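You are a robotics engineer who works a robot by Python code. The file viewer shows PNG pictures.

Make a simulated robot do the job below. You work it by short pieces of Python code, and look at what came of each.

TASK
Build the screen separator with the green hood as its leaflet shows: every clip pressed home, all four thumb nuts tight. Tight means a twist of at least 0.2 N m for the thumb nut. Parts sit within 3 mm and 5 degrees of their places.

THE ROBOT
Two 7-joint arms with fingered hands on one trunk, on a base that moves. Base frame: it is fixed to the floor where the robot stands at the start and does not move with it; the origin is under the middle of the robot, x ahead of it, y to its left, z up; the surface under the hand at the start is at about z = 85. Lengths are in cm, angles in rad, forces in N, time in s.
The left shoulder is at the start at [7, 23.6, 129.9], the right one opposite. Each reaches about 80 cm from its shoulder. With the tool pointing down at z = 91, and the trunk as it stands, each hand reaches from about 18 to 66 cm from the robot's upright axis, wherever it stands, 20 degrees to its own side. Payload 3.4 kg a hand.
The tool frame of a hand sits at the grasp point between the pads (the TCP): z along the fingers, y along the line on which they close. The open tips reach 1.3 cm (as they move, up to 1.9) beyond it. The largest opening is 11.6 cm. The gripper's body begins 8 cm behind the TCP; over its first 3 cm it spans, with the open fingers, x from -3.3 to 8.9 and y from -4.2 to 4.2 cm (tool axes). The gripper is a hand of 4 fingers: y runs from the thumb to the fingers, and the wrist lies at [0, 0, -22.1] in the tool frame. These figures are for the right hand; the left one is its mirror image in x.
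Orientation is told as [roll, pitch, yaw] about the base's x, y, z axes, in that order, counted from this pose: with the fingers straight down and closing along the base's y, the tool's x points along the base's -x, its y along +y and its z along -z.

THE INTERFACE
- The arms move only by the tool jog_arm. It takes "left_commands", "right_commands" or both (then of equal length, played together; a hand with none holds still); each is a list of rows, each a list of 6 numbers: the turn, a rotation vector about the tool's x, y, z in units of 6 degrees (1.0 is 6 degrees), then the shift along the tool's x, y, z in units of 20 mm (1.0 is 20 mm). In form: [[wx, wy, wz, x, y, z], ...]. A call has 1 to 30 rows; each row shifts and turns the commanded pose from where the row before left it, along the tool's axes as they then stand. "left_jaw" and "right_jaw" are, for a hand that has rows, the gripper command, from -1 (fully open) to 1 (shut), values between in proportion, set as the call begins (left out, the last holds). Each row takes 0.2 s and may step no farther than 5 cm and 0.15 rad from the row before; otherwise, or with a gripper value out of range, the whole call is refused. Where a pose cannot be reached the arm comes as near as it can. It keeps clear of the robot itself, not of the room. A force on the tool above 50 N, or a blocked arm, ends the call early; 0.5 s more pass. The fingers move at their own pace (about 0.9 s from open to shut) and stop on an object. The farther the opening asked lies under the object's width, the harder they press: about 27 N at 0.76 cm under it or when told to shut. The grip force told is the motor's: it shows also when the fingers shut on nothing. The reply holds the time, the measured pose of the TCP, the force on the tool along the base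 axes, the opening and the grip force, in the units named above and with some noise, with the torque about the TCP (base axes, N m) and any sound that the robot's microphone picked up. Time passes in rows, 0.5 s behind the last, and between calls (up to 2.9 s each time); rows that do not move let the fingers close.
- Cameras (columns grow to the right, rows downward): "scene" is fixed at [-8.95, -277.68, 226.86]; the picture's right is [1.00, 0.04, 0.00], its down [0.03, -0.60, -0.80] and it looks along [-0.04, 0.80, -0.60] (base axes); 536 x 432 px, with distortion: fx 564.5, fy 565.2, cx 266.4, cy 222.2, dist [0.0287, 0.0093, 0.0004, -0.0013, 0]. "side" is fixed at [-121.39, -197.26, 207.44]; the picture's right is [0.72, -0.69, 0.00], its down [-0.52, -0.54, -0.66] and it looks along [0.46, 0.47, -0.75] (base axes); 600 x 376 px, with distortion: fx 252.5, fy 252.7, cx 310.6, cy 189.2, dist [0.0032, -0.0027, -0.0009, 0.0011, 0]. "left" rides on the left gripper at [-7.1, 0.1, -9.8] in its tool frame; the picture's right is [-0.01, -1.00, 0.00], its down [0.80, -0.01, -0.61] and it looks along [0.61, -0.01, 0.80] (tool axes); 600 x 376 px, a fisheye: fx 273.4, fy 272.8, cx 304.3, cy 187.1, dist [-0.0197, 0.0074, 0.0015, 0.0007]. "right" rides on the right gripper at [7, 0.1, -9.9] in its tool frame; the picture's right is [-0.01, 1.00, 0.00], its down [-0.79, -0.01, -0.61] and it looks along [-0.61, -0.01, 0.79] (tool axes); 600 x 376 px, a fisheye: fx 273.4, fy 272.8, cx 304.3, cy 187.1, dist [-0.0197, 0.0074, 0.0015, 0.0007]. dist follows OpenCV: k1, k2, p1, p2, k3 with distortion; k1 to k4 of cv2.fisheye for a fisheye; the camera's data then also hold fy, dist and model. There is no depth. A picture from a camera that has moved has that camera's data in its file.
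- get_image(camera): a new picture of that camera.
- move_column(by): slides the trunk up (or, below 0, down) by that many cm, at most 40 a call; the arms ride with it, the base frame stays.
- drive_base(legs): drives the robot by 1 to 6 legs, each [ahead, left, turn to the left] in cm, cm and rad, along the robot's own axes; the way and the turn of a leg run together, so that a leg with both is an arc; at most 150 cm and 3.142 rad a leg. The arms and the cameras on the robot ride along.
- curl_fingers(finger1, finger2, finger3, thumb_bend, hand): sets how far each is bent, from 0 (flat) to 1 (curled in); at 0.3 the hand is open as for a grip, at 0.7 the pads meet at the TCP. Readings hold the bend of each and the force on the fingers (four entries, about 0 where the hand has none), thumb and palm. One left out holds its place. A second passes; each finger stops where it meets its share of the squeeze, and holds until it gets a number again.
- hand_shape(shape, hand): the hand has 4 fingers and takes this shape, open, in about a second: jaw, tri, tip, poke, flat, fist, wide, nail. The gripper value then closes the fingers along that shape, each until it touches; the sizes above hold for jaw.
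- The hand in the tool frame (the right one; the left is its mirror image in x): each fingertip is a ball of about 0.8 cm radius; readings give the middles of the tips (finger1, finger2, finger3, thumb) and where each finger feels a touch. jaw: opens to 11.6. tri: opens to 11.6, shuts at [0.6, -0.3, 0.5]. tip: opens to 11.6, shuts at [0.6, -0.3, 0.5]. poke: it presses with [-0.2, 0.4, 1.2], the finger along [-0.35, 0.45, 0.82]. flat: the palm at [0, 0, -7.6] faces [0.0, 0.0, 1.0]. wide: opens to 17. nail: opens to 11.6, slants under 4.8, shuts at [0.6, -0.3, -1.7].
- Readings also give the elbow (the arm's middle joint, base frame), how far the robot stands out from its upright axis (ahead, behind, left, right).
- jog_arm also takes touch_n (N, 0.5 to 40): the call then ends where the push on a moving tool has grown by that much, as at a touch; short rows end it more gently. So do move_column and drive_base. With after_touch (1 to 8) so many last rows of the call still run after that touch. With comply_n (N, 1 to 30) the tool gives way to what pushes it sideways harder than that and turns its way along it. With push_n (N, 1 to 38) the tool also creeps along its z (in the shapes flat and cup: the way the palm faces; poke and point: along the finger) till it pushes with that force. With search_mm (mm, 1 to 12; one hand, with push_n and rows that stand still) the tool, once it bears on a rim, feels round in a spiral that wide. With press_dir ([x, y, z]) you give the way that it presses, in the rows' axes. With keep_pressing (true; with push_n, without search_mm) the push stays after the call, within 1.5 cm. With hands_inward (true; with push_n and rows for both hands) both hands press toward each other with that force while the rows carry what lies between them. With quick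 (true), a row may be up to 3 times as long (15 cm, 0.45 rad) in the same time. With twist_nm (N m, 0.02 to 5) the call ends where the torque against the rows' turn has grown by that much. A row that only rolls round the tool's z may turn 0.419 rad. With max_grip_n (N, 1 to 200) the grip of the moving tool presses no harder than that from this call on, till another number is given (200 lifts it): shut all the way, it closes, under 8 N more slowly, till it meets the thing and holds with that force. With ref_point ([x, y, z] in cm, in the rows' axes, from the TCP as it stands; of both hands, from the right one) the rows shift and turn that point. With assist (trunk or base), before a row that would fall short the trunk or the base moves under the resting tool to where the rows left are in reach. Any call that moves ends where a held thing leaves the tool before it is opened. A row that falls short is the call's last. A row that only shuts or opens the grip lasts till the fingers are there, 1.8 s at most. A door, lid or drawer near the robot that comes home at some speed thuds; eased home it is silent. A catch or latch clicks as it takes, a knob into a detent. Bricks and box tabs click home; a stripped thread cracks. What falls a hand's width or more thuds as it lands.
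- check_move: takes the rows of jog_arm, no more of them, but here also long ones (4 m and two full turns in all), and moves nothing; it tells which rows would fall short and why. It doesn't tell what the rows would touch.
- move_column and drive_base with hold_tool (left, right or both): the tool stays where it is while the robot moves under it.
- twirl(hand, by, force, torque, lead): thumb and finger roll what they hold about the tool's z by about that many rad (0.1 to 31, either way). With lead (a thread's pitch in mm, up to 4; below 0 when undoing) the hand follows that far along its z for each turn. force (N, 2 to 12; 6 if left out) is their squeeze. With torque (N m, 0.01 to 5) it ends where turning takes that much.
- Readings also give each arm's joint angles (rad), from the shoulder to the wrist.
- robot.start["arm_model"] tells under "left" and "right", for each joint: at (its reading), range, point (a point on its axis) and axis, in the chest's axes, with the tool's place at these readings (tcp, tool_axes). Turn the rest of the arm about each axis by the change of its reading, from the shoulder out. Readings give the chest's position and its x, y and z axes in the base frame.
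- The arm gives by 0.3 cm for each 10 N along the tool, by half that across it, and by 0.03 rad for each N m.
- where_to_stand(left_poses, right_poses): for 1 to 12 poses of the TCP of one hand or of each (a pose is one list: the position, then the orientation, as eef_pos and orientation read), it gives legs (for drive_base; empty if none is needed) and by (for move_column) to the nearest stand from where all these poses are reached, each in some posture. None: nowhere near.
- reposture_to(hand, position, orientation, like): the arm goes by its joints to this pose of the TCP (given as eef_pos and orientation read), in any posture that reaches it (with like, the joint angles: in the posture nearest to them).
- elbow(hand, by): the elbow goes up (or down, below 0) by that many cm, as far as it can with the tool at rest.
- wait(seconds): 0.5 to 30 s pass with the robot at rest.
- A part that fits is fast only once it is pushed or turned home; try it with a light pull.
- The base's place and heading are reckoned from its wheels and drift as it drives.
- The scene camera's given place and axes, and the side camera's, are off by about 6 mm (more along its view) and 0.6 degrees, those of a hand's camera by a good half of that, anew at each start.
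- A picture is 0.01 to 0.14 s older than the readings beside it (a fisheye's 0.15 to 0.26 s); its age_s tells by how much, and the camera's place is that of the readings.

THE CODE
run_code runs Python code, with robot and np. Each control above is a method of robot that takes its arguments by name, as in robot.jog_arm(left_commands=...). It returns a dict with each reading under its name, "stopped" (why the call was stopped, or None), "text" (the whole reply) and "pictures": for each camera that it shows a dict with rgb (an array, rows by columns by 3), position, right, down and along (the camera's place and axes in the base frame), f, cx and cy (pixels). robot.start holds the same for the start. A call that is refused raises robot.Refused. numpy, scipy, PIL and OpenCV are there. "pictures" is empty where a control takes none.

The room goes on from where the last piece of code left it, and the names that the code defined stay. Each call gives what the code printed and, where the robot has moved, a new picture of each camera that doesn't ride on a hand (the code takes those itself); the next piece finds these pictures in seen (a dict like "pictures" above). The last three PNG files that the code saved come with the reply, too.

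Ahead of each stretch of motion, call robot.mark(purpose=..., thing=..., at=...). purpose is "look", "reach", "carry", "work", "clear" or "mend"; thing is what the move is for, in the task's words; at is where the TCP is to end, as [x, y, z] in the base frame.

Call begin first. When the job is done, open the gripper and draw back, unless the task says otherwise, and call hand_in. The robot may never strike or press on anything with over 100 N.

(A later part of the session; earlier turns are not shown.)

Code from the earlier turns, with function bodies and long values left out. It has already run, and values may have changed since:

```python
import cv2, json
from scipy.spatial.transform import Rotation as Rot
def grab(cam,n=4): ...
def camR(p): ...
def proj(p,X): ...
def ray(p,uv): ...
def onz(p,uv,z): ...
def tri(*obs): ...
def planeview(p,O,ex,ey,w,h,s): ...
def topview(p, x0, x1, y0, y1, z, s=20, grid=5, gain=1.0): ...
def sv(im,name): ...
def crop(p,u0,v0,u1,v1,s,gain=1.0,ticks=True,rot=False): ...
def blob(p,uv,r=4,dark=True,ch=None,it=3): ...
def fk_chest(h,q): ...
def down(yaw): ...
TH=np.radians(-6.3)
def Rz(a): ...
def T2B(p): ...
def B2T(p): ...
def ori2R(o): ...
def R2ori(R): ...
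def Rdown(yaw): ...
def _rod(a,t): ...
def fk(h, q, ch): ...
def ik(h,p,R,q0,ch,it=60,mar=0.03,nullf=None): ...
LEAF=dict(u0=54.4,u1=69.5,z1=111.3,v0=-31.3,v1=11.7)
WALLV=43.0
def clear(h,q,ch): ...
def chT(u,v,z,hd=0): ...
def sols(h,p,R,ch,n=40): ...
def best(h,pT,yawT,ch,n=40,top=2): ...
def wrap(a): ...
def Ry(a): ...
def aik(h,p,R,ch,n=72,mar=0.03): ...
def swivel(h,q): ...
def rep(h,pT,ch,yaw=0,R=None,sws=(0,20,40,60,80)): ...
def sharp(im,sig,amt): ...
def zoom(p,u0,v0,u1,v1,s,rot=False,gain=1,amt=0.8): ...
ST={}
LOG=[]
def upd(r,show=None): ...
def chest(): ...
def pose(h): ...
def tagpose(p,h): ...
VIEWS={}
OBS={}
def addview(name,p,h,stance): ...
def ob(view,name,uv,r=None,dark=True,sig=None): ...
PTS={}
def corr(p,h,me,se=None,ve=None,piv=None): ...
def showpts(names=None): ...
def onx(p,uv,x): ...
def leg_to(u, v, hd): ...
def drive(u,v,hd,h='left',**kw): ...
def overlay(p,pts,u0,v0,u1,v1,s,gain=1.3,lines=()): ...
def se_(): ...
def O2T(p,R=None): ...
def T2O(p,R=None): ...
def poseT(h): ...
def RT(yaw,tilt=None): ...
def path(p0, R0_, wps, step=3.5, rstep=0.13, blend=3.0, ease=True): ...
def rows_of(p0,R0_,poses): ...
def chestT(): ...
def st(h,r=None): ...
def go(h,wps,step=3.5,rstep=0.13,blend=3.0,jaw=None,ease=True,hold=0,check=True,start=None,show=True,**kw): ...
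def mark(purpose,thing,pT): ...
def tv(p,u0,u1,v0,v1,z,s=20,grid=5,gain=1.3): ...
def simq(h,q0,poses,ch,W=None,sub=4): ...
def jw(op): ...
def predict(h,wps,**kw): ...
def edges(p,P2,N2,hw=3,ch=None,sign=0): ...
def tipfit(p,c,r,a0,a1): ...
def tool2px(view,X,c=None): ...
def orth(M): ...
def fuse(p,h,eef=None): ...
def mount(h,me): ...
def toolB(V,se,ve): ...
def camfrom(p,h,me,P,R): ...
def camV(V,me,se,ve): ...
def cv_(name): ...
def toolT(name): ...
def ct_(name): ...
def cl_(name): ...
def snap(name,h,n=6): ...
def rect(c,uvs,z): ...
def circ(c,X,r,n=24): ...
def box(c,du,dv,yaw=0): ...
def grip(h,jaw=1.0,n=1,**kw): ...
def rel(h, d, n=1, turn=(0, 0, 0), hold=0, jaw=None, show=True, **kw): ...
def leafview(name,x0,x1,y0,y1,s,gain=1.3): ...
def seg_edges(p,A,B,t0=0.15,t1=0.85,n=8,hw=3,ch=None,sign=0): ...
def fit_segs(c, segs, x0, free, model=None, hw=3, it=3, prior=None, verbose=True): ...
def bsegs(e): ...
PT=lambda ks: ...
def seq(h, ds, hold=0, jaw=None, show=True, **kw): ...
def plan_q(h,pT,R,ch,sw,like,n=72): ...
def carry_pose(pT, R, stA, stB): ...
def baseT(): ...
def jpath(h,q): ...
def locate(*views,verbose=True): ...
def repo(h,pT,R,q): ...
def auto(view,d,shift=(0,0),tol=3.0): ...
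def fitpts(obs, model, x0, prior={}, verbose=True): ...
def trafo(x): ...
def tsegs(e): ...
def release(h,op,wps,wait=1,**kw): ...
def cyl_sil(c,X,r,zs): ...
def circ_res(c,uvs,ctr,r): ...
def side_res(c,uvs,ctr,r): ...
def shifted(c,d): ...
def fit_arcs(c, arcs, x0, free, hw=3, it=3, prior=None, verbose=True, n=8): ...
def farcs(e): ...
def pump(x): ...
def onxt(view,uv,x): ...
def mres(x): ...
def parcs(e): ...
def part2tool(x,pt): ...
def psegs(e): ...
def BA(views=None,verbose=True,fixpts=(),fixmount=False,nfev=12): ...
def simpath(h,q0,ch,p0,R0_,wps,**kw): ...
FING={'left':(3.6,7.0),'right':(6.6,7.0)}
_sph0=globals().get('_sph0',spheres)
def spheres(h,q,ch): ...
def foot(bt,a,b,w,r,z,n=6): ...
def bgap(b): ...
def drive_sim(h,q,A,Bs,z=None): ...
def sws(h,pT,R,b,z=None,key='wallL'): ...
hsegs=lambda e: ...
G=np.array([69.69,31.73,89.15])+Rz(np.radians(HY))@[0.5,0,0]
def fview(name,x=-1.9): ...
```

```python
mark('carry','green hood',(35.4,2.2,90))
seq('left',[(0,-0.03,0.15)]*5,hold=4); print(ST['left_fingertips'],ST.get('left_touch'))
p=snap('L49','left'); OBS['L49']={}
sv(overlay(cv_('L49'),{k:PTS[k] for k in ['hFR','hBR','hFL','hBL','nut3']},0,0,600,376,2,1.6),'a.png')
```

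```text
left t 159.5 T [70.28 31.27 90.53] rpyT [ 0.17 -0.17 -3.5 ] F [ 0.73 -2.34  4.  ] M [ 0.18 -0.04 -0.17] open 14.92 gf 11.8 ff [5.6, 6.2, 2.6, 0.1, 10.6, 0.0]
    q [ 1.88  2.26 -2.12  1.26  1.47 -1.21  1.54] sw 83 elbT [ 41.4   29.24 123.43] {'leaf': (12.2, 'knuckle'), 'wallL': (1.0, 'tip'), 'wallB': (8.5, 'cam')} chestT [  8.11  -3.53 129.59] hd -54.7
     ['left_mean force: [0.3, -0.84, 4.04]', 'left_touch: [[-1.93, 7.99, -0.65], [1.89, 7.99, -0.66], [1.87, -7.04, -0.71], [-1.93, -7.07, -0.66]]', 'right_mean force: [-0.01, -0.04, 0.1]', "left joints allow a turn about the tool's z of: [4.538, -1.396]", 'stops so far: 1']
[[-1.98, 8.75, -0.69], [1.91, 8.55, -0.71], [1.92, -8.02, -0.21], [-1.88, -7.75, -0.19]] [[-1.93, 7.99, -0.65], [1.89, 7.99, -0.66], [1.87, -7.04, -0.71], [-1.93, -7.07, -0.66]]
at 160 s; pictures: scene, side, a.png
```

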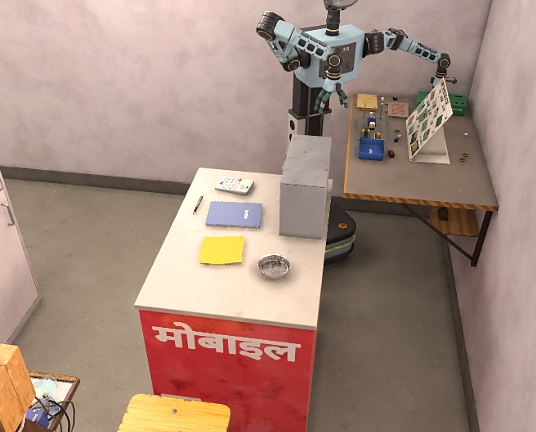

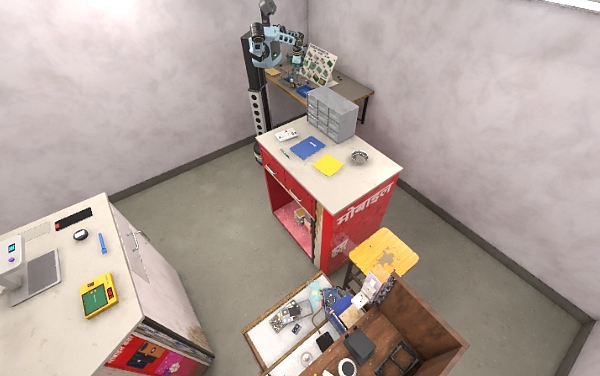

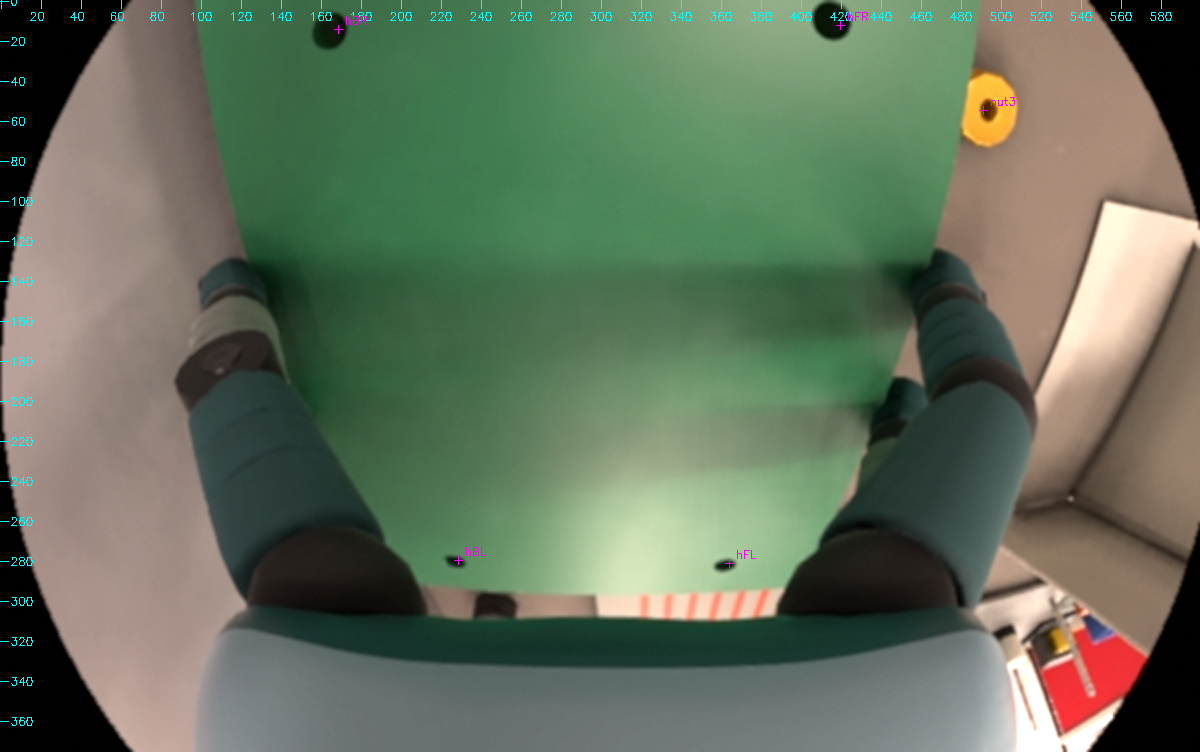

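```python
r=upd(robot.wait(seconds=1.0),'left'); print(ST['left_fingertips'],ST.get('left_touch'))
sv(np.hstack([tv(cv_('L4'),72,90,21,42,91.05,s=28,grid=2,gain=2.2),tv(cv_('L3'),72,90,21,42,91.05,s=28,grid=2,gain=2.2)]),'a.png')
```

```text
left t 160.5 T [70.28 31.27 90.54] rpyT [ 0.17 -0.17 -3.5 ] F [ 1.08 -1.81  4.6 ] M [ 0.19 -0.01 -0.21] open 14.91 gf 12.1 ff [5.6, 6.3, 2.7, 0.1, 10.4, 0.0]
    q [ 1.88  2.26 -2.12  1.26  1.47 -1.21  1.54] sw 83 elbT [ 41.4   29.24 123.43] {'leaf': (12.2, 'knuckle'), 'wallL': (1.0, 'tip'), 'wallB': (8.5, 'cam')} chestT [  8.11  -3.53 129.59] hd -54.7
     ['left_mean force: [0.01, -1.61, 3.93]', 'left_touch: [[-1.86, 7.94, -0.59], [1.93, 8.01, -0.63], [1.89, -6.98, -0.69], [-1.97, -6.98, -0.74]]', 'right_mean force: [0.15, 0.13, -0.09]', 'stops so far: 1']
[[-1.98, 8.75, -0.69], [1.91, 8.55, -0.71], [1.92, -8.02, -0.21], [-1.88, -7.75, -0.19]] [[-1.86, 7.94, -0.59], [1.93, 8.01, -0.63], [1.89, -6.98, -0.69], [-1.97, -6.98, -0.74]]
at 161 s; pictures: scene, side, a.png
```

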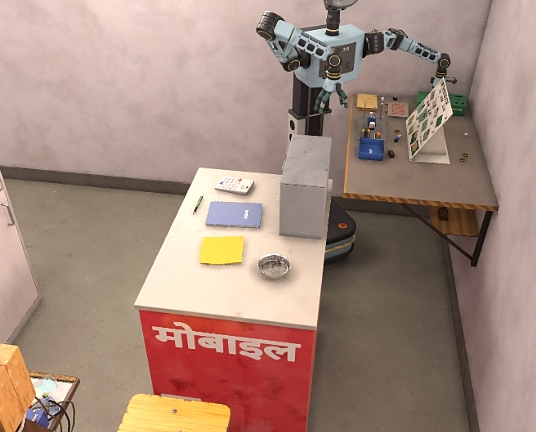

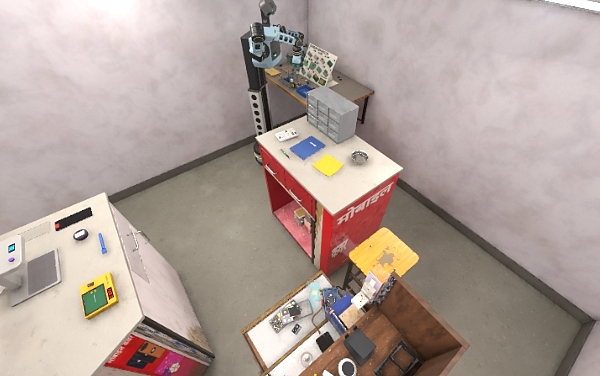

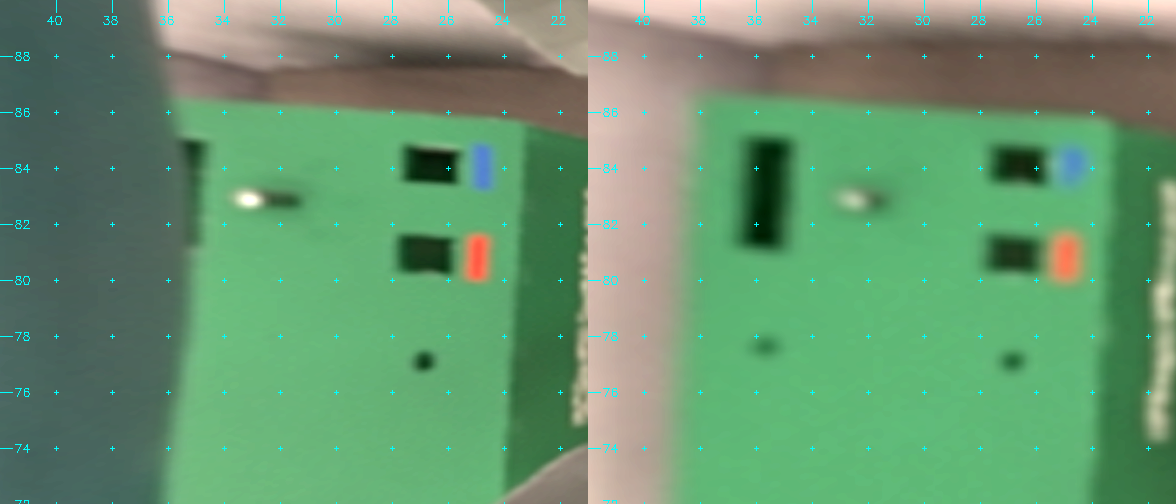

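```python
for i in range(2):
    seq('left',[(0,-0.03,0.17)],hold=3); print(ST['left_fingertips'],ST['left_mean force'])
```

```text
left t 161.4 T [70.33 31.34 90.6 ] rpyT [ 0.17 -0.17 -3.5 ] F [ 1.72 -1.14  2.9 ] M [ 0.17 -0.   -0.21] open 14.77 gf 11.2 ff [5.4, 6.0, 2.0, 0.0, 9.7, 0.0]
    q [ 1.87  2.26 -2.12  1.27  1.47 -1.22  1.54] sw 83 elbT [ 41.5   29.4  123.54] {'leaf': (12.1, 'knuckle'), 'wallL': (1.1, 'tip'), 'wallB': (8.5, 'cam')} chestT [  8.15  -3.51 129.59] hd -54.7
     ['left_mean force: [0.69, -0.47, 3.23]', 'left_touch: [[-1.92, 8.11, -0.46], [1.93, 7.98, -0.5], [1.89, -7.02, -0.51], [-1.83, -6.88, -0.5]]', 'right_mean force: [0.09, 0.16, 0.04]', "left joints allow a turn about the tool's z of: [4.538, -1.396]", 'stops so far: 1']
[[-1.98, 8.75, -0.69], [1.91, 8.55, -0.71], [1.91, -7.92, -0.3], [-1.91, -7.65, -0.17]] [0.69, -0.47, 3.23]
left t 162.3 T [70.25 31.38 90.74] rpyT [ 0.06 -0.06 -3.5 ] F [ 0.49 -0.96  2.2 ] M [ 0.16 -0.01 -0.16] open 14.72 gf 10.9 ff [4.7, 5.6, 1.9, 0.0, 9.5, 0.0]
    q [ 1.87  2.26 -2.11  1.26  1.47 -1.22  1.54] sw 83 elbT [ 41.5   29.4  123.54] {'leaf': (12.1, 'knuckle'), 'wallL': (1.1, 'tip'), 'wallB': (8.4, 'cam')} chestT [  8.14  -3.51 129.59] hd -54.7
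     ['left_mean force: [0.02, -1.48, 2.43]', 'left_touch: [[-1.86, 8.04, -0.35], [1.93, 7.99, -0.43], [1.92, -6.95, -0.35], [-1.88, -6.99, -0.41]]', 'right_mean force: [0.26, 0.15, -0.13]', "left joints allow a turn about the tool's z of: [4.538, -1.396]", 'stops so far: 1']
[[-1.93, 8.62, -0.56], [1.9, 8.5, -0.53], [1.9, -7.86, -0.16], [-1.91, -7.65, -0.17]] [0.02, -1.48, 2.43]
at 162 s; pictures: scene, side
```

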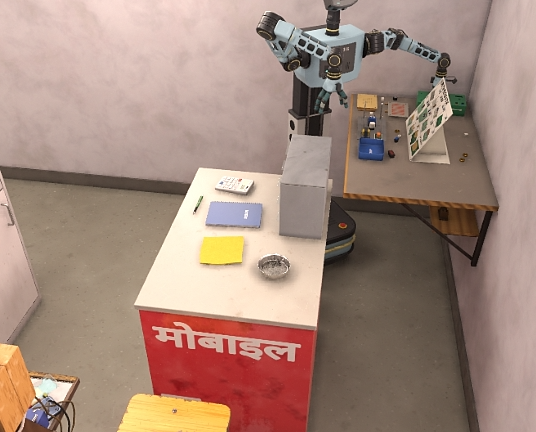

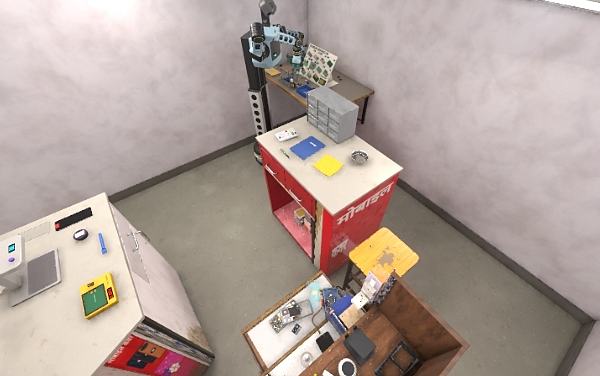

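```python
p=snap('L50','left'); OBS['L50']={}
rows_=[]
for nm in ['L46','L47','L48','L49','L50']:
    c=cl_(nm); ims=[]
    for (u0,u1),sg in [((70,140),1),((450,530),-1)]:
        t=[t for t in VIEWS[nm]['tips'] if t[0]<0 and t[1]*sg>0][0]
        d=np.array(t)-c['position']; D=np.linalg.norm(d); d/=D; a=np.cross(d,[1,0,0]); a/=np.linalg.norm(a); b=np.cross(d,a); th=np.linspace(0,2*np.pi,25)
        ring=np.array(t)+0.8*(np.outer(np.cos(th),a)+np.outer(np.sin(th),b))
        ims.append(overlay(c,{},u0,115,u0+80,185,3,1.9,lines=[ring]))
    rows_.append(np.vstack(ims))
sv(np.hstack(rows_),'a.png')
```

```text
at 162 s; pictures: a.png
```

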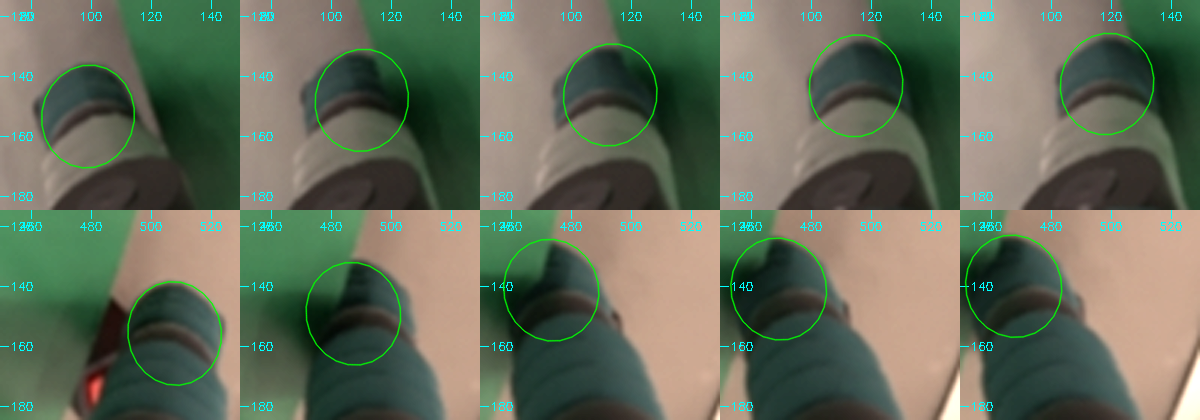

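```python
for L in LOG:
    try:
        F=np.array(L['left_force']); ff=L['left_finger forces']
        if sum(ff)>3: print(L['time'],'z %.2f'%L['left_eef_pos'][2],'F',F,'open',L['left_opening'],'gf',L['left_gripper_force'],ff,[[round(a,2) for a in t] for t in L.get('left_touch',[]) if t][:4] if abs(F[2])>6 else '')
    except Exception as e: pass
```

```text
15.6 z 87.15 F [0.  0.1 0. ] open 0.37 gf 25.6 [0.0, 21.3, 21.3, 0.0, 0.0, 0.0] 
18.6 z 116.96 F [ 0.2 -0.7  0.2] open 0.37 gf 24.9 [0.0, 21.5, 21.4, 0.0, 0.0, 0.1] 
20.7 z 117.04 F [-0.2 -0.5 -1.1] open 0.37 gf 25.2 [0.0, 21.3, 21.4, 0.0, 0.0, 0.0] 
23.5 z 97.96 F [ 0.4 -0.3 -1.1] open 0.37 gf 24.9 [0.0, 21.3, 21.3, 0.0, 0.0, 0.1] 
25.7 z 89.00 F [-0.2  0.7 -0.6] open 0.37 gf 25.0 [0.0, 21.4, 21.3, 0.0, 0.0, 0.1] 
28.3 z 87.99 F [0.3 1.8 1.4] open 0.37 gf 24.7 [0.1, 22.2, 22.2, 0.1, 0.0, 0.0] 
29.6 z 87.89 F [ 2.1  4.2 13.6] open 0.39 gf 24.8 [0.0, 26.0, 25.1, 0.0, 0.0, 0.0] [[1.88, 0.85, 0.32], [1.84, -0.81, 0.31]]
31.3 z 87.86 F [0.3 0.9 6.8] open 0.38 gf 24.1 [0.0, 24.4, 24.4, 0.1, 0.0, 0.1] [[1.92, 0.8, 0.28], [1.98, -0.74, 0.26]]
32.7 z 87.92 F [ 0.7 -0.5 -0.6] open 0.38 gf 25.2 [0.0, 23.5, 22.8, 0.0, 0.0, 0.1] 
33.6 z 88.01 F [ 0.5 -1.6 -2.7] open 0.35 gf 24.9 [0.0, 22.5, 21.7, 0.0, 0.0, 0.0] 
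46.4 z 88.74 F [0.2 0.9 0.8] open 2.27 gf 19.3 [18.2, 17.8, 16.0, 0.0, 17.2, 0.0] 
49.5 z 118.59 F [-0.9 -0.5 -2.3] open 2.18 gf 26.7 [26.8, 26.8, 24.5, 0.0, 27.1, 0.0] 
52.0 z 118.45 F [ 0.4  0.1 -1.9] open 2.18 gf 26.8 [26.9, 27.0, 24.6, 0.0, 27.2, 0.0] 
55.5 z 100.40 F [-0.7  0.2 -2.5] open 2.18 gf 27.1 [27.0, 27.0, 24.5, 0.0, 27.3, 0.0] 
56.9 z 90.81 F [-0.5  1.2 -2.3] open 2.14 gf 26.8 [27.3, 27.0, 24.8, 0.0, 27.3, 0.1] 
59.5 z 89.62 F [-2.3  0.2 -1.2] open 2.14 gf 27.3 [27.6, 27.1, 25.5, 0.1, 28.8, 0.1] 
61.5 z 89.65 F [-0.6  1.3 14.7] open 2.15 gf 26.8 [28.9, 29.1, 26.6, 0.0, 29.9, 0.0] [[-1.71, 1.01, 0.33], [1.6, 1.0, 0.2], [1.73, -0.99, 0.35], [-1.84, -1.02, 0.17]]
62.9 z 89.63 F [-0.3  1.9 20.7] open 2.16 gf 27.1 [30.1, 29.7, 27.6, 0.0, 28.7, 0.1] [[-1.65, 0.97, 0.32], [1.66, 0.96, 0.19], [1.84, -1.0, 0.24], [-1.76, -0.82, 0.21]]
65.1 z 89.60 F [ 3.2  3.4 29.5] open 2.18 gf 27.5 [31.4, 31.9, 28.7, 0.1, 28.8, 0.1] [[-1.78, 0.99, 0.3], [1.75, 1.0, 0.16], [1.78, -1.02, 0.18], [-1.83, -0.94, 0.17]]
66.6 z 89.79 F [-1.4  0.3 -2.2] open 2.17 gf 27.7 [29.0, 27.8, 26.2, 0.0, 27.1, 0.1] 
67.5 z 89.84 F [-0.2  0.1 -2.4] open 2.17 gf 27.1 [28.7, 27.9, 26.6, 0.1, 27.0, 0.1] 
70.1 z 89.57 F [ 2.2  3.9 34.7] open 2.19 gf 27.3 [32.8, 33.4, 31.2, 0.0, 30.1, 0.1] [[-1.77, 0.99, 0.21], [1.74, 1.04, 0.18], [1.82, -0.98, 0.15], [-1.81, -0.89, 0.24]]
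70.9 z 89.63 F [-1.7  1.5  0.8] open 2.17 gf 27.0 [30.0, 28.9, 27.9, 0.0, 28.4, 0.0] 
90.3 z 88.17 F [-0.2  0.6 -0.1] open 0.58 gf 22.4 [0.0, 18.8, 18.5, 0.0, 0.0, 0.0] 
94.1 z 118.58 F [-0.3  0.1 -0.7] open 0.58 gf 22.3 [0.0, 18.6, 18.3, 0.1, 0.1, 0.0] 
96.6 z 118.58 F [ 0.  -0.5  0.2] open 0.58 gf 22.1 [0.1, 18.6, 18.4, 0.0, 0.1, 0.0] 
99.7 z 100.00 F [-0.1  0.1  0.2] open 0.58 gf 22.0 [0.0, 18.4, 18.2, 0.0, 0.1, 0.0] 
101.2 z 90.55 F [ 0.2  0.3 -0.7] open 0.58 gf 22.1 [0.0, 18.4, 18.1, 0.0, 0.1, 0.0] 
103.8 z 89.07 F [-0.2  0.3  0.1] open 0.59 gf 22.5 [0.1, 19.7, 19.5, 0.0, 0.1, 0.0] 
104.7 z 89.11 F [ 0.1  1.3 -4.2] open 0.59 gf 21.7 [0.0, 19.3, 18.5, 0.1, 0.0, 0.0] 
117.7 z 87.44 F [ 0.1 -0.5  0.8] open 3.24 gf 27.0 [24.9, 24.3, 23.8, 0.0, 25.0, 0.0] 
121.0 z 118.64 F [ 1.1  0.3 -1.3] open 3.24 gf 27.4 [25.0, 24.0, 24.1, 0.0, 25.0, 0.1] 
123.4 z 118.82 F [-0.3 -0.8 -1.6] open 3.24 gf 27.1 [25.1, 24.1, 24.0, 0.0, 25.0, 0.1] 
126.5 z 99.43 F [-0.2  0.7 -1.7] open 3.22 gf 26.9 [25.4, 24.3, 25.8, 0.1, 24.1, 0.1] 
128.0 z 89.55 F [ 0.4 -0.5  0.4] open 3.22 gf 27.1 [26.7, 24.3, 26.2, 0.1, 24.2, 0.1] 
131.0 z 88.42 F [0.4 0.2 0.6] open 3.22 gf 27.2 [27.4, 24.3, 26.2, 0.1, 25.5, 0.0] 
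132.7 z 88.26 F [ 0.5  3.6 16.4] open 3.28 gf 26.9 [29.1, 24.7, 25.1, 0.1, 28.4, 0.0] [[-1.92, 1.81, 0.4], [1.83, 1.68, 0.32], [1.93, -1.55, 0.24], [-1.93, -1.73, 0.32]]
134.5 z 88.24 F [ 1.1  2.8 24.2] open 3.3 gf 26.8 [30.0, 25.4, 24.4, 0.1, 29.9, 0.0] [[-1.98, 1.83, 0.34], [1.9, 1.7, 0.29], [1.91, -1.57, 0.3], [-1.87, -1.76, 0.33]]
135.5 z 88.37 F [ 0.7 -1.9  1.2] open 3.27 gf 26.8 [27.8, 25.0, 24.4, 0.0, 27.5, 0.0] 
154.9 z 89.40 F [-0.8 -0.4  4.8] open 15.99 gf 4.3 [1.7, 3.4, 3.3, 0.0, 3.0, 0.0] 
155.4 z 89.39 F [-0.7  0.3  4.6] open 15.92 gf 4.7 [1.6, 3.6, 3.1, 0.1, 3.5, 0.0] 
156.7 z 89.60 F [-0.2 -1.1  1.3] open 16.01 gf 5.4 [1.4, 2.7, 2.4, 0.0, 2.7, 0.0] 
157.7 z 89.93 F [-0.1 -3.9  8.6] open 15.31 gf 16.4 [7.1, 8.7, 2.5, 0.1, 14.7, 0.1] [[-1.86, 8.04, -1.04], [1.88, 8.01, -1.13], [1.85, -6.97, -1.2], [-1.82, -6.98, -1.25]]
159.5 z 90.53 F [ 0.5 -2.4  4. ] open 14.92 gf 11.8 [5.6, 6.2, 2.6, 0.1, 10.6, 0.0] 
160.5 z 90.54 F [ 0.9 -1.9  4.6] open 14.91 gf 12.1 [5.6, 6.3, 2.7, 0.1, 10.4, 0.0] 
161.4 z 90.60 F [ 1.6 -1.3  2.9] open 14.77 gf 11.2 [5.4, 6.0, 2.0, 0.0, 9.7, 0.0] 
162.3 z 90.74 F [ 0.4 -1.   2.2] open 14.72 gf 10.9 [4.7, 5.6, 1.9, 0.0, 9.5, 0.0]
at 162 s; pictures: none, as the robot has not moved
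```

```python
FING['left']=(3.8,6.8); FING['right']=(6.6,7.1)
def hands(hp,tl=30,tr=7,br=0,depth=2.4,gl=0,gr=0,yr=5.0):
    # hp=(u,v,ztop,yaw): hood frame origin at hole-pattern centre on the top face, x toward panel end
    Rh=Rz(np.radians(hp[3])); O=np.array(hp[:3],float); Ry=lambda a:Rot.from_rotvec([0,np.radians(a),0]).as_matrix(); Rx=lambda a:Rot.from_rotvec([np.radians(a),0,0]).as_matrix()
    Rl=Ry(-tl)@RT(-90); pl=np.array([-9.5-0.78-gl,0,-depth])-Rl@[0,-3.8,1.05]
    Rr=Rx(br)@Ry(tr)@RT(90); pr=np.array([16.6+0.78+gr,0,-depth])-Rr@[0,-yr,0.95]
    return {'left':(O+Rh@pl,Rh@Rl),'right':(O+Rh@pr,Rh@Rr)}
HP0=(69.7,31.95,91.05,-3.2); HP1=(35.36,2.71,91.85,-89.75)
for hp in (HP0,HP1):
    D=hands(hp)
    for h in D: print(h,D[h][0],'wrist',D[h][0]+D[h][1]@[0,0,-22.1],'cam',D[h][0]+D[h][1]@[(7 if h=='right' else -7),0,-9.8])
def sws2(h,pT,R,b,z):
    ch=chT(b[0],b[1],z,np.radians(b[2])); ss=aik(h,T2B(pT),Rz(TH)@R,ch,n=24); o={}
    for s,q in ss:
        if -45<=s<=100: o.setdefault(round(s),[]).append(q)
    return ' '.join('%d:w%.0f,l%.0f(%s)'%(s,clear(h,o[s][0],ch)['wallL'][0],clear(h,o[s][0],ch)['leaf'][0],'/'.join(sorted({'%.1f'%q[0] for q in o[s]}))) for s in sorted(o))+(' q4 %.2f'%ss[0][1][3] if ss else '')
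D=hands(HP0)
for b in [(18,9.5,45),(16.5,9,55),(19.5,9,38)]:
    for z_ in (124,129):
        print(b,z_)
        for h in D: print('   ',h,sws2(h,*D[h],b,z_))
```

```text
left [62.2  32.37 91.46] wrist [ 51.16  32.99 110.6 ] cam [56.91 25.65 99.95]
right [82.21 31.25 90.2 ] wrist [ 84.9   31.1  112.14] cam [83.02 24.19 99.93]
left [35.33 10.22 92.26] wrist [ 35.28  21.27 111.4 ] cam [ 28.31  15.09 100.75]
right [35.41 -9.82 91.  ] wrist [ 35.43 -12.52 112.94] cam [ 28.42 -11.05 100.73]
(18, 9.5, 45) 124
    left 30:w-4,l11(2.0) 45:w-8,l11(1.8) 60:w-10,l11(1.7) 75:w-12,l11(1.5) 90:w-12,l11(1.4) q4 1.44
    right -45:w7,l6(1.5) 45:w7,l4(1.5) 60:w7,l3(1.5) 75:w7,l3(1.4) 90:w7,l2(1.4) q4 0.36
(18, 9.5, 45) 129
    left 45:w-7,l11(1.7) 60:w-9,l11(1.6) 75:w-11,l11(1.4) 90:w-11,l11(1.3) q4 1.34
    right 
(16.5, 9, 55) 124
    left 60:w-5,l11(1.6) 75:w-6,l11(1.5) 90:w-6,l11(1.3) q4 1.10
    right -45:w7,l11(1.6) 45:w7,l6(1.7) 60:w7,l4(1.6) 75:w7,l3(1.4) 90:w7,l1(1.3) q4 0.77
(16.5, 9, 55) 129
    left 75:w-5,l11(1.4) 90:w-5,l11(1.3) q4 0.98
    right -45:w7,l10(1.5) 45:w7,l7(1.5) 60:w7,l6(1.4) 75:w7,l5(1.3) 90:w7,l4(1.2) q4 0.58
(19.5, 9, 38) 124
    left 30:w-6,l11(2.0) 45:w-10,l11(1.9) 60:w-13,l11(1.7) 75:w-15,l11(1.6) 90:w-15,l11(1.4) q4 1.67
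    right 
(19.5, 9, 38) 129
    left 45:w-9,l11(1.8) 60:w-12,l11(1.6) 75:w-14,l11(1.5) 90:w-14,l11(1.3) q4 1.57
    right
at 162 s; pictures: none, as the robot has not moved
```

```python
sc=robot.get_image(camera='scene')['pictures']['scene']; bt=baseT(); zc=chestT()[2]
def rbox(bt,x0,x1,y0,y1,z0,z1):
    Rb=Rz(np.radians(bt[2])); f=lambda x,y,z:T2B(Rb@[x,y,z]+[bt[0],bt[1],0])
    L=[[f(x0,y0,z),f(x1,y0,z),f(x1,y1,z),f(x0,y1,z),f(x0,y0,z)] for z in (z0,z1)]+[[f(x,y,z0),f(x,y,z1)] for x in (x0,x1) for y in (y0,y1)]
    return L
sv(overlay(sc,{},250,0,450,160,6,1.2,lines=rbox(bt,-5,14,-13,13,zc-22,zc+8)+rbox(bt,-22,-5.5,-10.7,10.7,70,95)),'a.png')
sv(overlay(sc,{},300,180,400,280,8,1.5,lines=[T2B(foot(bt,26,26,22.5,12,z_)) for z_ in (3,20)]),'b.png')
print(bt,zc)
```

```text
(np.float64(8.203579625842737), np.float64(-3.670672154301415), np.float64(-54.662324005393955)) 129.59
at 162 s; pictures: a.png, b.png
```

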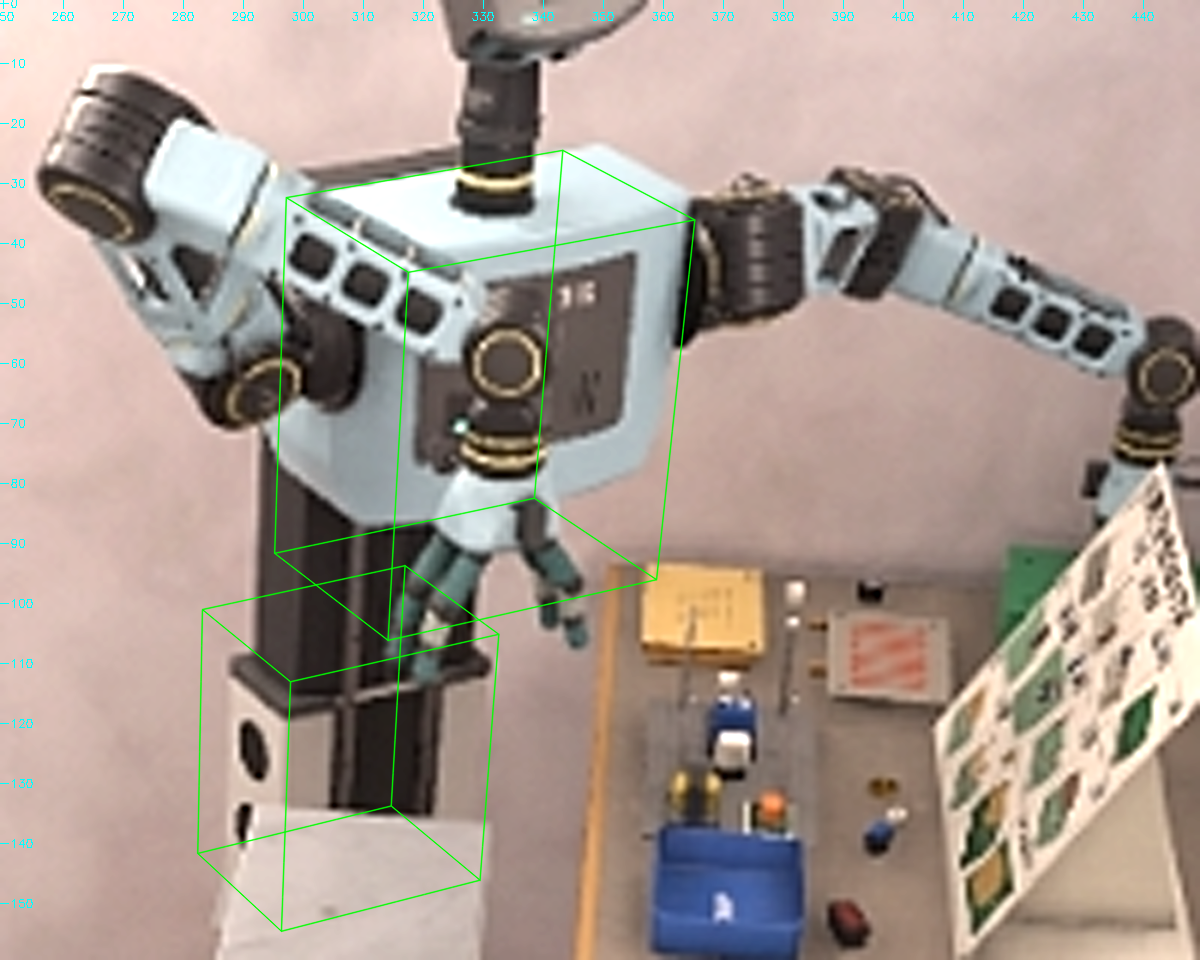

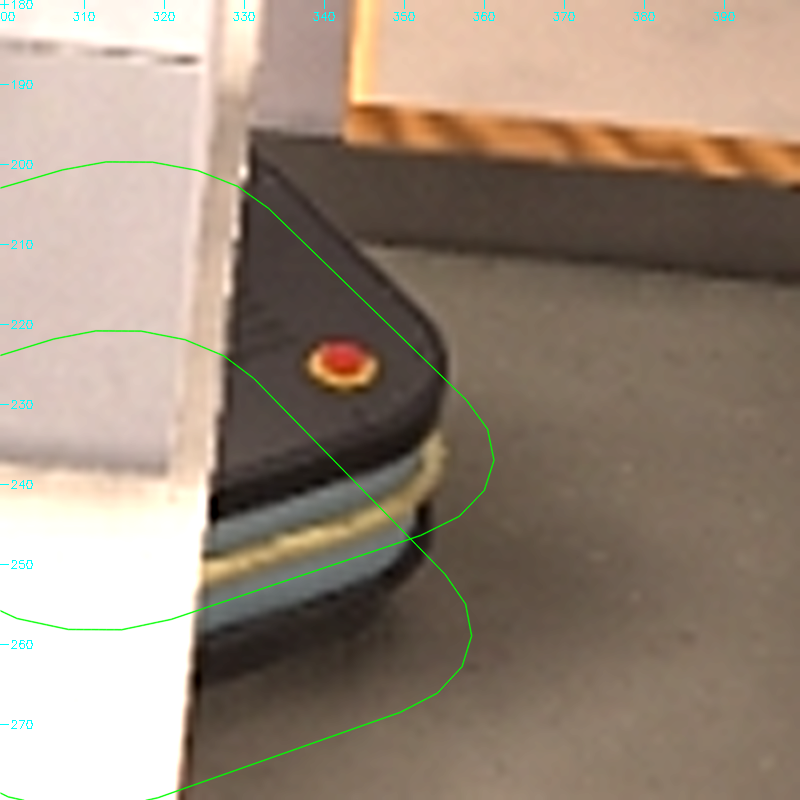

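```python
import time
def best(h,pT,R,b,z,n=18,mar=0.08):
    ch=chT(b[0],b[1],z,np.radians(b[2])); ss=aik(h,T2B(pT),Rz(TH)@R,ch,n=n,mar=mar); out=[]; seen_=set()
    for s,q in ss:
        key=round(s)
        if key in seen_: continue
        seen_.add(key)
        t,T_,pts,_=fk(h,q,ch); sp=[x for x in _sph0(h,q,ch) if x[2] in('upper','elbow','fore')]; P=B2T(np.array([x[0] for x in sp])); r=np.array([x[1] for x in sp])+.2
        a=np.array([LEAF['u0'],85.3]); b_=np.array([LEAF['u1'],LEAF['z1']]); d=b_-a; s_=np.clip(((P[:,[0,2]]-a)@d)/(d@d),0,1); d2=np.linalg.norm(P[:,[0,2]]-a-s_[:,None]*d,axis=1); dv=np.maximum(0,np.maximum(P[:,1]-LEAF['v1'],LEAF['v0']-P[:,1]))
        out.append((round(float(min((np.hypot(d2,dv)-r).min(),(WALLV-P[:,1]-r).min(),(P[:,2]-r-97).min()+3)),1),key,q))
    out.sort(key=lambda a:-a[0]); return out
t0=time.time()
for hd in (25,35,45,55,65):
    bu=22.3-(-5.5*np.cos(np.radians(hd))+10.7*np.sin(np.radians(hd)))
    for bv in (0,4,8):
        line='hd %d u %.1f v %d:'%(hd,bu,bv)
        for z_ in (124,131):
            for tl in (30,50):
                D=hands(HP0,tl=tl); o=best('left',*D['left'],(bu,bv,hd),z_); line+=' L%d/%d %s'%(z_,tl,[x[:2] for x in o[:1]])
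        for br in (0,20):
            D=hands(HP0,br=br); o=best('right',*D['right'],(bu,bv,hd),124); line+=' R%d %s'%(br,[(x[0],x[1],round(x[2][3],2)) for x in o[:1]])
        print(line)
print(time.time()-t0, hands(HP0,br=20)['right'][1]@[0,0,-22.1])
```

```text
hd 25 u 22.8 v 0: L124/30 [(-2.2, 160)] L124/50 [(-2.9, -160)] L131/30 [(4.2, -160)] L131/50 [(4.0, -160)] R0 [] R20 []
hd 25 u 22.8 v 4: L124/30 [(-2.4, 160)] L124/50 [(-2.8, -160)] L131/30 [(4.1, -160)] L131/50 [(4.2, -160)] R0 [] R20 []
hd 25 u 22.8 v 8: L124/30 [(-3.7, -180)] L124/50 [(-2.7, -160)] L131/30 [(4.1, -160)] L131/50 [(4.3, -160)] R0 [] R20 []
hd 35 u 20.7 v 0: L124/30 [(-0.5, 160)] L124/50 [(-2.4, 140)] L131/30 [(4.6, -180)] L131/50 [(4.0, -160)] R0 [] R20 []
hd 35 u 20.7 v 4: L124/30 [(-0.7, 160)] L124/50 [(-2.8, -160)] L131/30 [(4.4, -180)] L131/50 [(3.9, -160)] R0 [] R20 []
hd 35 u 20.7 v 8: L124/30 [(-2.1, -180)] L124/50 [(-2.9, -160)] L131/30 [(4.2, -180)] L131/50 [(3.8, -160)] R0 [] R20 [(3.9, -40, np.float64(0.74))]
hd 45 u 18.6 v 0: L124/30 [(2.4, 160)] L124/50 [(-0.6, 140)] L131/30 [(6.2, -180)] L131/50 [(5.2, 160)] R0 [] R20 []
hd 45 u 18.6 v 4: L124/30 [(2.0, 160)] L124/50 [(-1.5, 160)] L131/30 [(6.2, -180)] L131/50 [(4.0, -180)] R0 [] R20 [(3.8, -40, np.float64(0.75))]
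hd 45 u 18.6 v 8: L124/30 [(0.7, -180)] L124/50 [(-1.7, 160)] L131/30 [(5.7, -180)] L131/50 [(4.7, -160)] R0 [] R20 [(6.2, -40, np.float64(0.97))]
hd 55 u 16.7 v 0: L124/30 [(4.4, 140)] L124/50 [(2.3, 140)] L131/30 [(6.1, 140)] L131/50 [(5.8, -180)] R0 [] R20 [(3.6, -40, np.float64(0.72))]
hd 55 u 16.7 v 4: L124/30 [(1.4, 140)] L124/50 [(0.8, 160)] L131/30 [(3.2, 140)] L131/50 [(5.8, -180)] R0 [] R20 [(6.0, -40, np.float64(0.96))]
hd 55 u 16.7 v 8: L124/30 [(-1.4, 140)] L124/50 [(0.4, 160)] L131/30 [(0.3, 140)] L131/50 [(5.8, -180)] R0 [(8.0, -100, np.float64(0.71))] R20 [(8.0, -40, np.float64(1.12))]
hd 65 u 14.9 v 0: L124/30 [] L124/50 [(5.7, 140)] L131/30 [] L131/50 [] R0 [] R20 [(5.7, -40, np.float64(0.91))]
hd 65 u 14.9 v 4: L124/30 [] L124/50 [(3.3, 140)] L131/30 [] L131/50 [] R0 [(8.0, -100, np.float64(0.64))] R20 [(7.7, -40, np.float64(1.07))]
hd 65 u 14.9 v 8: L124/30 [] L124/50 [(0.3, 140)] L131/30 [] L131/50 [] R0 [(8.0, -140, np.float64(0.9))] R20 [(9.3, -40, np.float64(1.2))]
0.9511198997497559 [ 2.27 -7.64 20.61]
at 162 s; pictures: none, as the robot has not moved
```

```python
def sols(h,pT,R,b,z,rng,n=24,mar=0.05):
    ch=chT(b[0],b[1],z,np.radians(b[2])); out=[]
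    for s,q in aik(h,T2B(pT),Rz(TH)@R,ch,n=n,mar=mar):
        s=(s-rng[0])%360+rng[0]
        if s<=rng[1]: out.append((round(s),q))
    out.sort(key=lambda a:a[0]); return out,ch
def show(h,pT,R,b,z,rng,**k):
    o,ch=sols(h,pT,R,b,z,rng,**k)
    for s,q in o:
        c=clear(h,q,ch); print('   ',h[0],s,np.round(q,2).tolist(),'elb',B2T(fk(h,q,ch)[2][3]).round(0).tolist(),'leaf',c['leaf'],'wall',c['wallL'][0])
P=(17,6,52)
D=hands(HP0,tl=40,br=15); print('pick',P)
show('left',*D['left'],P,128,(120,210)); show('right',*D['right'],P,128,(-60,120))
Q=(-4,-3,15); D=hands(HP1,tl=40,br=15); print('place',Q,bgap(Q))
show('left',*D['left'],Q,128,(60,210)); show('right',*D['right'],Q,128,(-60,120))
```

```text
pick (17, 6, 52)
    l 135 [0.78, -0.03, -1.23, 1.3, 0.55, -0.94, 0.25] elb [18.0, 39.0, 109.0] leaf (11.9, 'cam') wall -2.7
    l 135 [0.78, -0.03, -1.23, 1.3, -2.59, 0.94, -2.9] elb [18.0, 39.0, 109.0] leaf (11.9, 'cam') wall -2.7
    l 150 [0.62, -0.1, -1.04, 1.3, 0.43, -1.02, 0.09] elb [17.0, 36.0, 107.0] leaf (11.9, 'cam') wall 0.6
    l 165 [0.49, -0.2, -0.86, 1.3, 0.3, -1.07, -0.08] elb [17.0, 32.0, 106.0] leaf (11.8, 'cam') wall 4.3
    l 180 [0.37, -0.32, -0.68, 1.3, 0.16, -1.1, -0.24] elb [18.0, 28.0, 105.0] leaf (11.8, 'cam') wall 5.6
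    r -45 [1.56, 0.06, 2.4, 0.77, 1.24, 1.08, 0.14] elb [59.0, 16.0, 126.0] leaf (7.2, 'fore') wall 9.1
    r 45 [1.56, 0.63, -2.4, 0.77, 2.56, -0.92, -2.42] elb [65.0, 6.0, 126.0] leaf (5.2, 'fore') wall 9.2
    r 45 [1.56, 0.63, -2.4, 0.77, -0.59, 0.92, 0.72] elb [65.0, 6.0, 126.0] leaf (5.2, 'fore') wall 9.2
    r 60 [1.46, 0.7, -2.09, 0.77, 2.26, -0.98, -2.34] elb [66.0, 5.0, 124.0] leaf (4.3, 'fore') wall 9.2
    r 60 [1.46, 0.7, -2.09, 0.77, -0.88, 0.98, 0.8] elb [66.0, 5.0, 124.0] leaf (4.3, 'fore') wall 9.3
    r 75 [1.33, 0.73, -1.77, 0.77, 1.99, -1.06, -2.28] elb [66.0, 4.0, 122.0] leaf (3.2, 'fore') wall 9.3
    r 75 [1.33, 0.73, -1.77, 0.77, -1.16, 1.06, 0.86] elb [66.0, 4.0, 122.0] leaf (3.2, 'fore') wall 9.3
    r 90 [1.19, 0.74, -1.43, 0.77, 1.73, -1.15, -2.25] elb [65.0, 3.0, 120.0] leaf (1.8, 'fore') wall 9.3
    r 90 [1.19, 0.74, -1.43, 0.77, -1.41, 1.15, 0.89] elb [65.0, 3.0, 120.0] leaf (1.8, 'fore') wall 9.3
    r 105 [1.06, 0.7, -1.11, 0.77, 1.48, -1.24, -2.25] elb [65.0, 3.0, 118.0] leaf (0.3, 'fore') wall 9.3
    r 105 [1.06, 0.7, -1.11, 0.77, -1.66, 1.24, 0.89] elb [65.0, 3.0, 118.0] leaf (0.3, 'fore') wall 9.3
    r 120 [0.95, 0.64, -0.8, 0.77, 1.24, -1.33, -2.27] elb [64.0, 3.0, 116.0] leaf (-1.1, 'fore') wall 9.3
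    r 120 [0.95, 0.64, -0.8, 0.77, -1.9, 1.33, 0.87] elb [64.0, 3.0, 116.0] leaf (-1.1, 'fore') wall 9.3
place (-4, -3, 15) 5.581016738496825
    l 75 [1.46, 0.67, -2.0, 1.66, 2.2, -0.71, -1.29] elb [14.0, 42.0, 124.0] leaf (16.4, 'tip') wall -5.4
    l 75 [1.46, 0.67, -2.0, 1.66, -0.95, 0.71, 1.85] elb [14.0, 42.0, 124.0] leaf (16.4, 'tip') wall -5.4
    l 90 [1.2, 0.73, -1.67, 1.66, 1.92, -0.87, -1.17] elb [12.0, 42.0, 120.0] leaf (16.4, 'tip') wall -5.9
    l 90 [1.2, 0.73, -1.67, 1.66, -1.22, 0.87, 1.97] elb [12.0, 42.0, 120.0] leaf (16.4, 'tip') wall -5.9
    l 105 [0.93, 0.71, -1.33, 1.66, 1.7, -1.05, -1.12] elb [10.0, 42.0, 115.0] leaf (16.4, 'tip') wall -5.0
    l 105 [0.93, 0.71, -1.33, 1.66, -1.44, 1.05, 2.03] elb [10.0, 42.0, 115.0] leaf (16.4, 'tip') wall -5.0
    l 120 [0.7, 0.63, -1.01, 1.66, 1.51, -1.23, -1.11] elb [8.0, 39.0, 111.0] leaf (16.4, 'tip') wall -2.9
    l 120 [0.7, 0.63, -1.01, 1.66, -1.63, 1.23, 2.03] elb [8.0, 39.0, 111.0] leaf (16.4, 'tip') wall -2.9
    l 135 [0.51, 0.5, -0.74, 1.66, 1.33, -1.41, -1.14] elb [7.0, 36.0, 107.0] leaf (16.4, 'tip') wall 0.3
    l 135 [0.51, 0.5, -0.74, 1.66, -1.81, 1.41, 2.01] elb [7.0, 36.0, 107.0] leaf (16.4, 'tip') wall 0.3
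    l 150 [0.38, 0.34, -0.52, 1.66, 1.15, -1.58, -1.19] elb [6.0, 32.0, 105.0] leaf (16.4, 'tip') wall 4.4
    l 150 [0.38, 0.34, -0.52, 1.66, -1.99, 1.58, 1.95] elb [6.0, 32.0, 105.0] leaf (16.4, 'tip') wall 4.4
    l 165 [0.29, 0.15, -0.34, 1.66, 0.95, -1.74, -1.29] elb [6.0, 27.0, 103.0] leaf (16.4, 'tip') wall 9.1
    l 165 [0.29, 0.15, -0.34, 1.66, -2.19, 1.74, 1.86] elb [6.0, 27.0, 103.0] leaf (16.4, 'tip') wall 9.1
    l 180 [0.24, -0.04, -0.17, 1.66, 0.74, -1.88, -1.41] elb [6.0, 22.0, 102.0] leaf (16.4, 'tip') wall 13.8
    l 180 [0.24, -0.04, -0.17, 1.66, -2.4, 1.88, 1.73] elb [6.0, 22.0, 102.0] leaf (16.4, 'tip') wall 13.8
    r 75 [1.63, 0.92, -2.25, 2.31, 0.81, -1.04, 0.32] elb [32.0, -39.0, 127.0] leaf (16.4, 'tip') wall 45.4
    r 75 [1.63, 0.92, -2.25, 2.31, -2.33, 1.04, -2.82] elb [32.0, -39.0, 127.0] leaf (16.4, 'tip') wall 45.4
    r 90 [1.23, 1.04, -1.84, 2.31, 0.76, -1.2, 0.14] elb [29.0, -42.0, 122.0] leaf (16.4, 'tip') wall 45.4
    r 105 [0.73, 1.04, -1.33, 2.31, 0.68, -1.35, -0.04] elb [25.0, -43.0, 116.0] leaf (16.4, 'tip') wall 45.4
    r 120 [0.33, 0.93, -0.91, 2.31, 0.58, -1.49, -0.23] elb [21.0, -42.0, 111.0] leaf (16.4, 'tip') wall 45.4
    r 120 [0.33, 0.93, -0.91, 2.31, -2.56, 1.49, 2.92] elb [21.0, -42.0, 111.0] leaf (16.4, 'tip') wall 45.5
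at 162 s; pictures: none, as the robot has not moved
```

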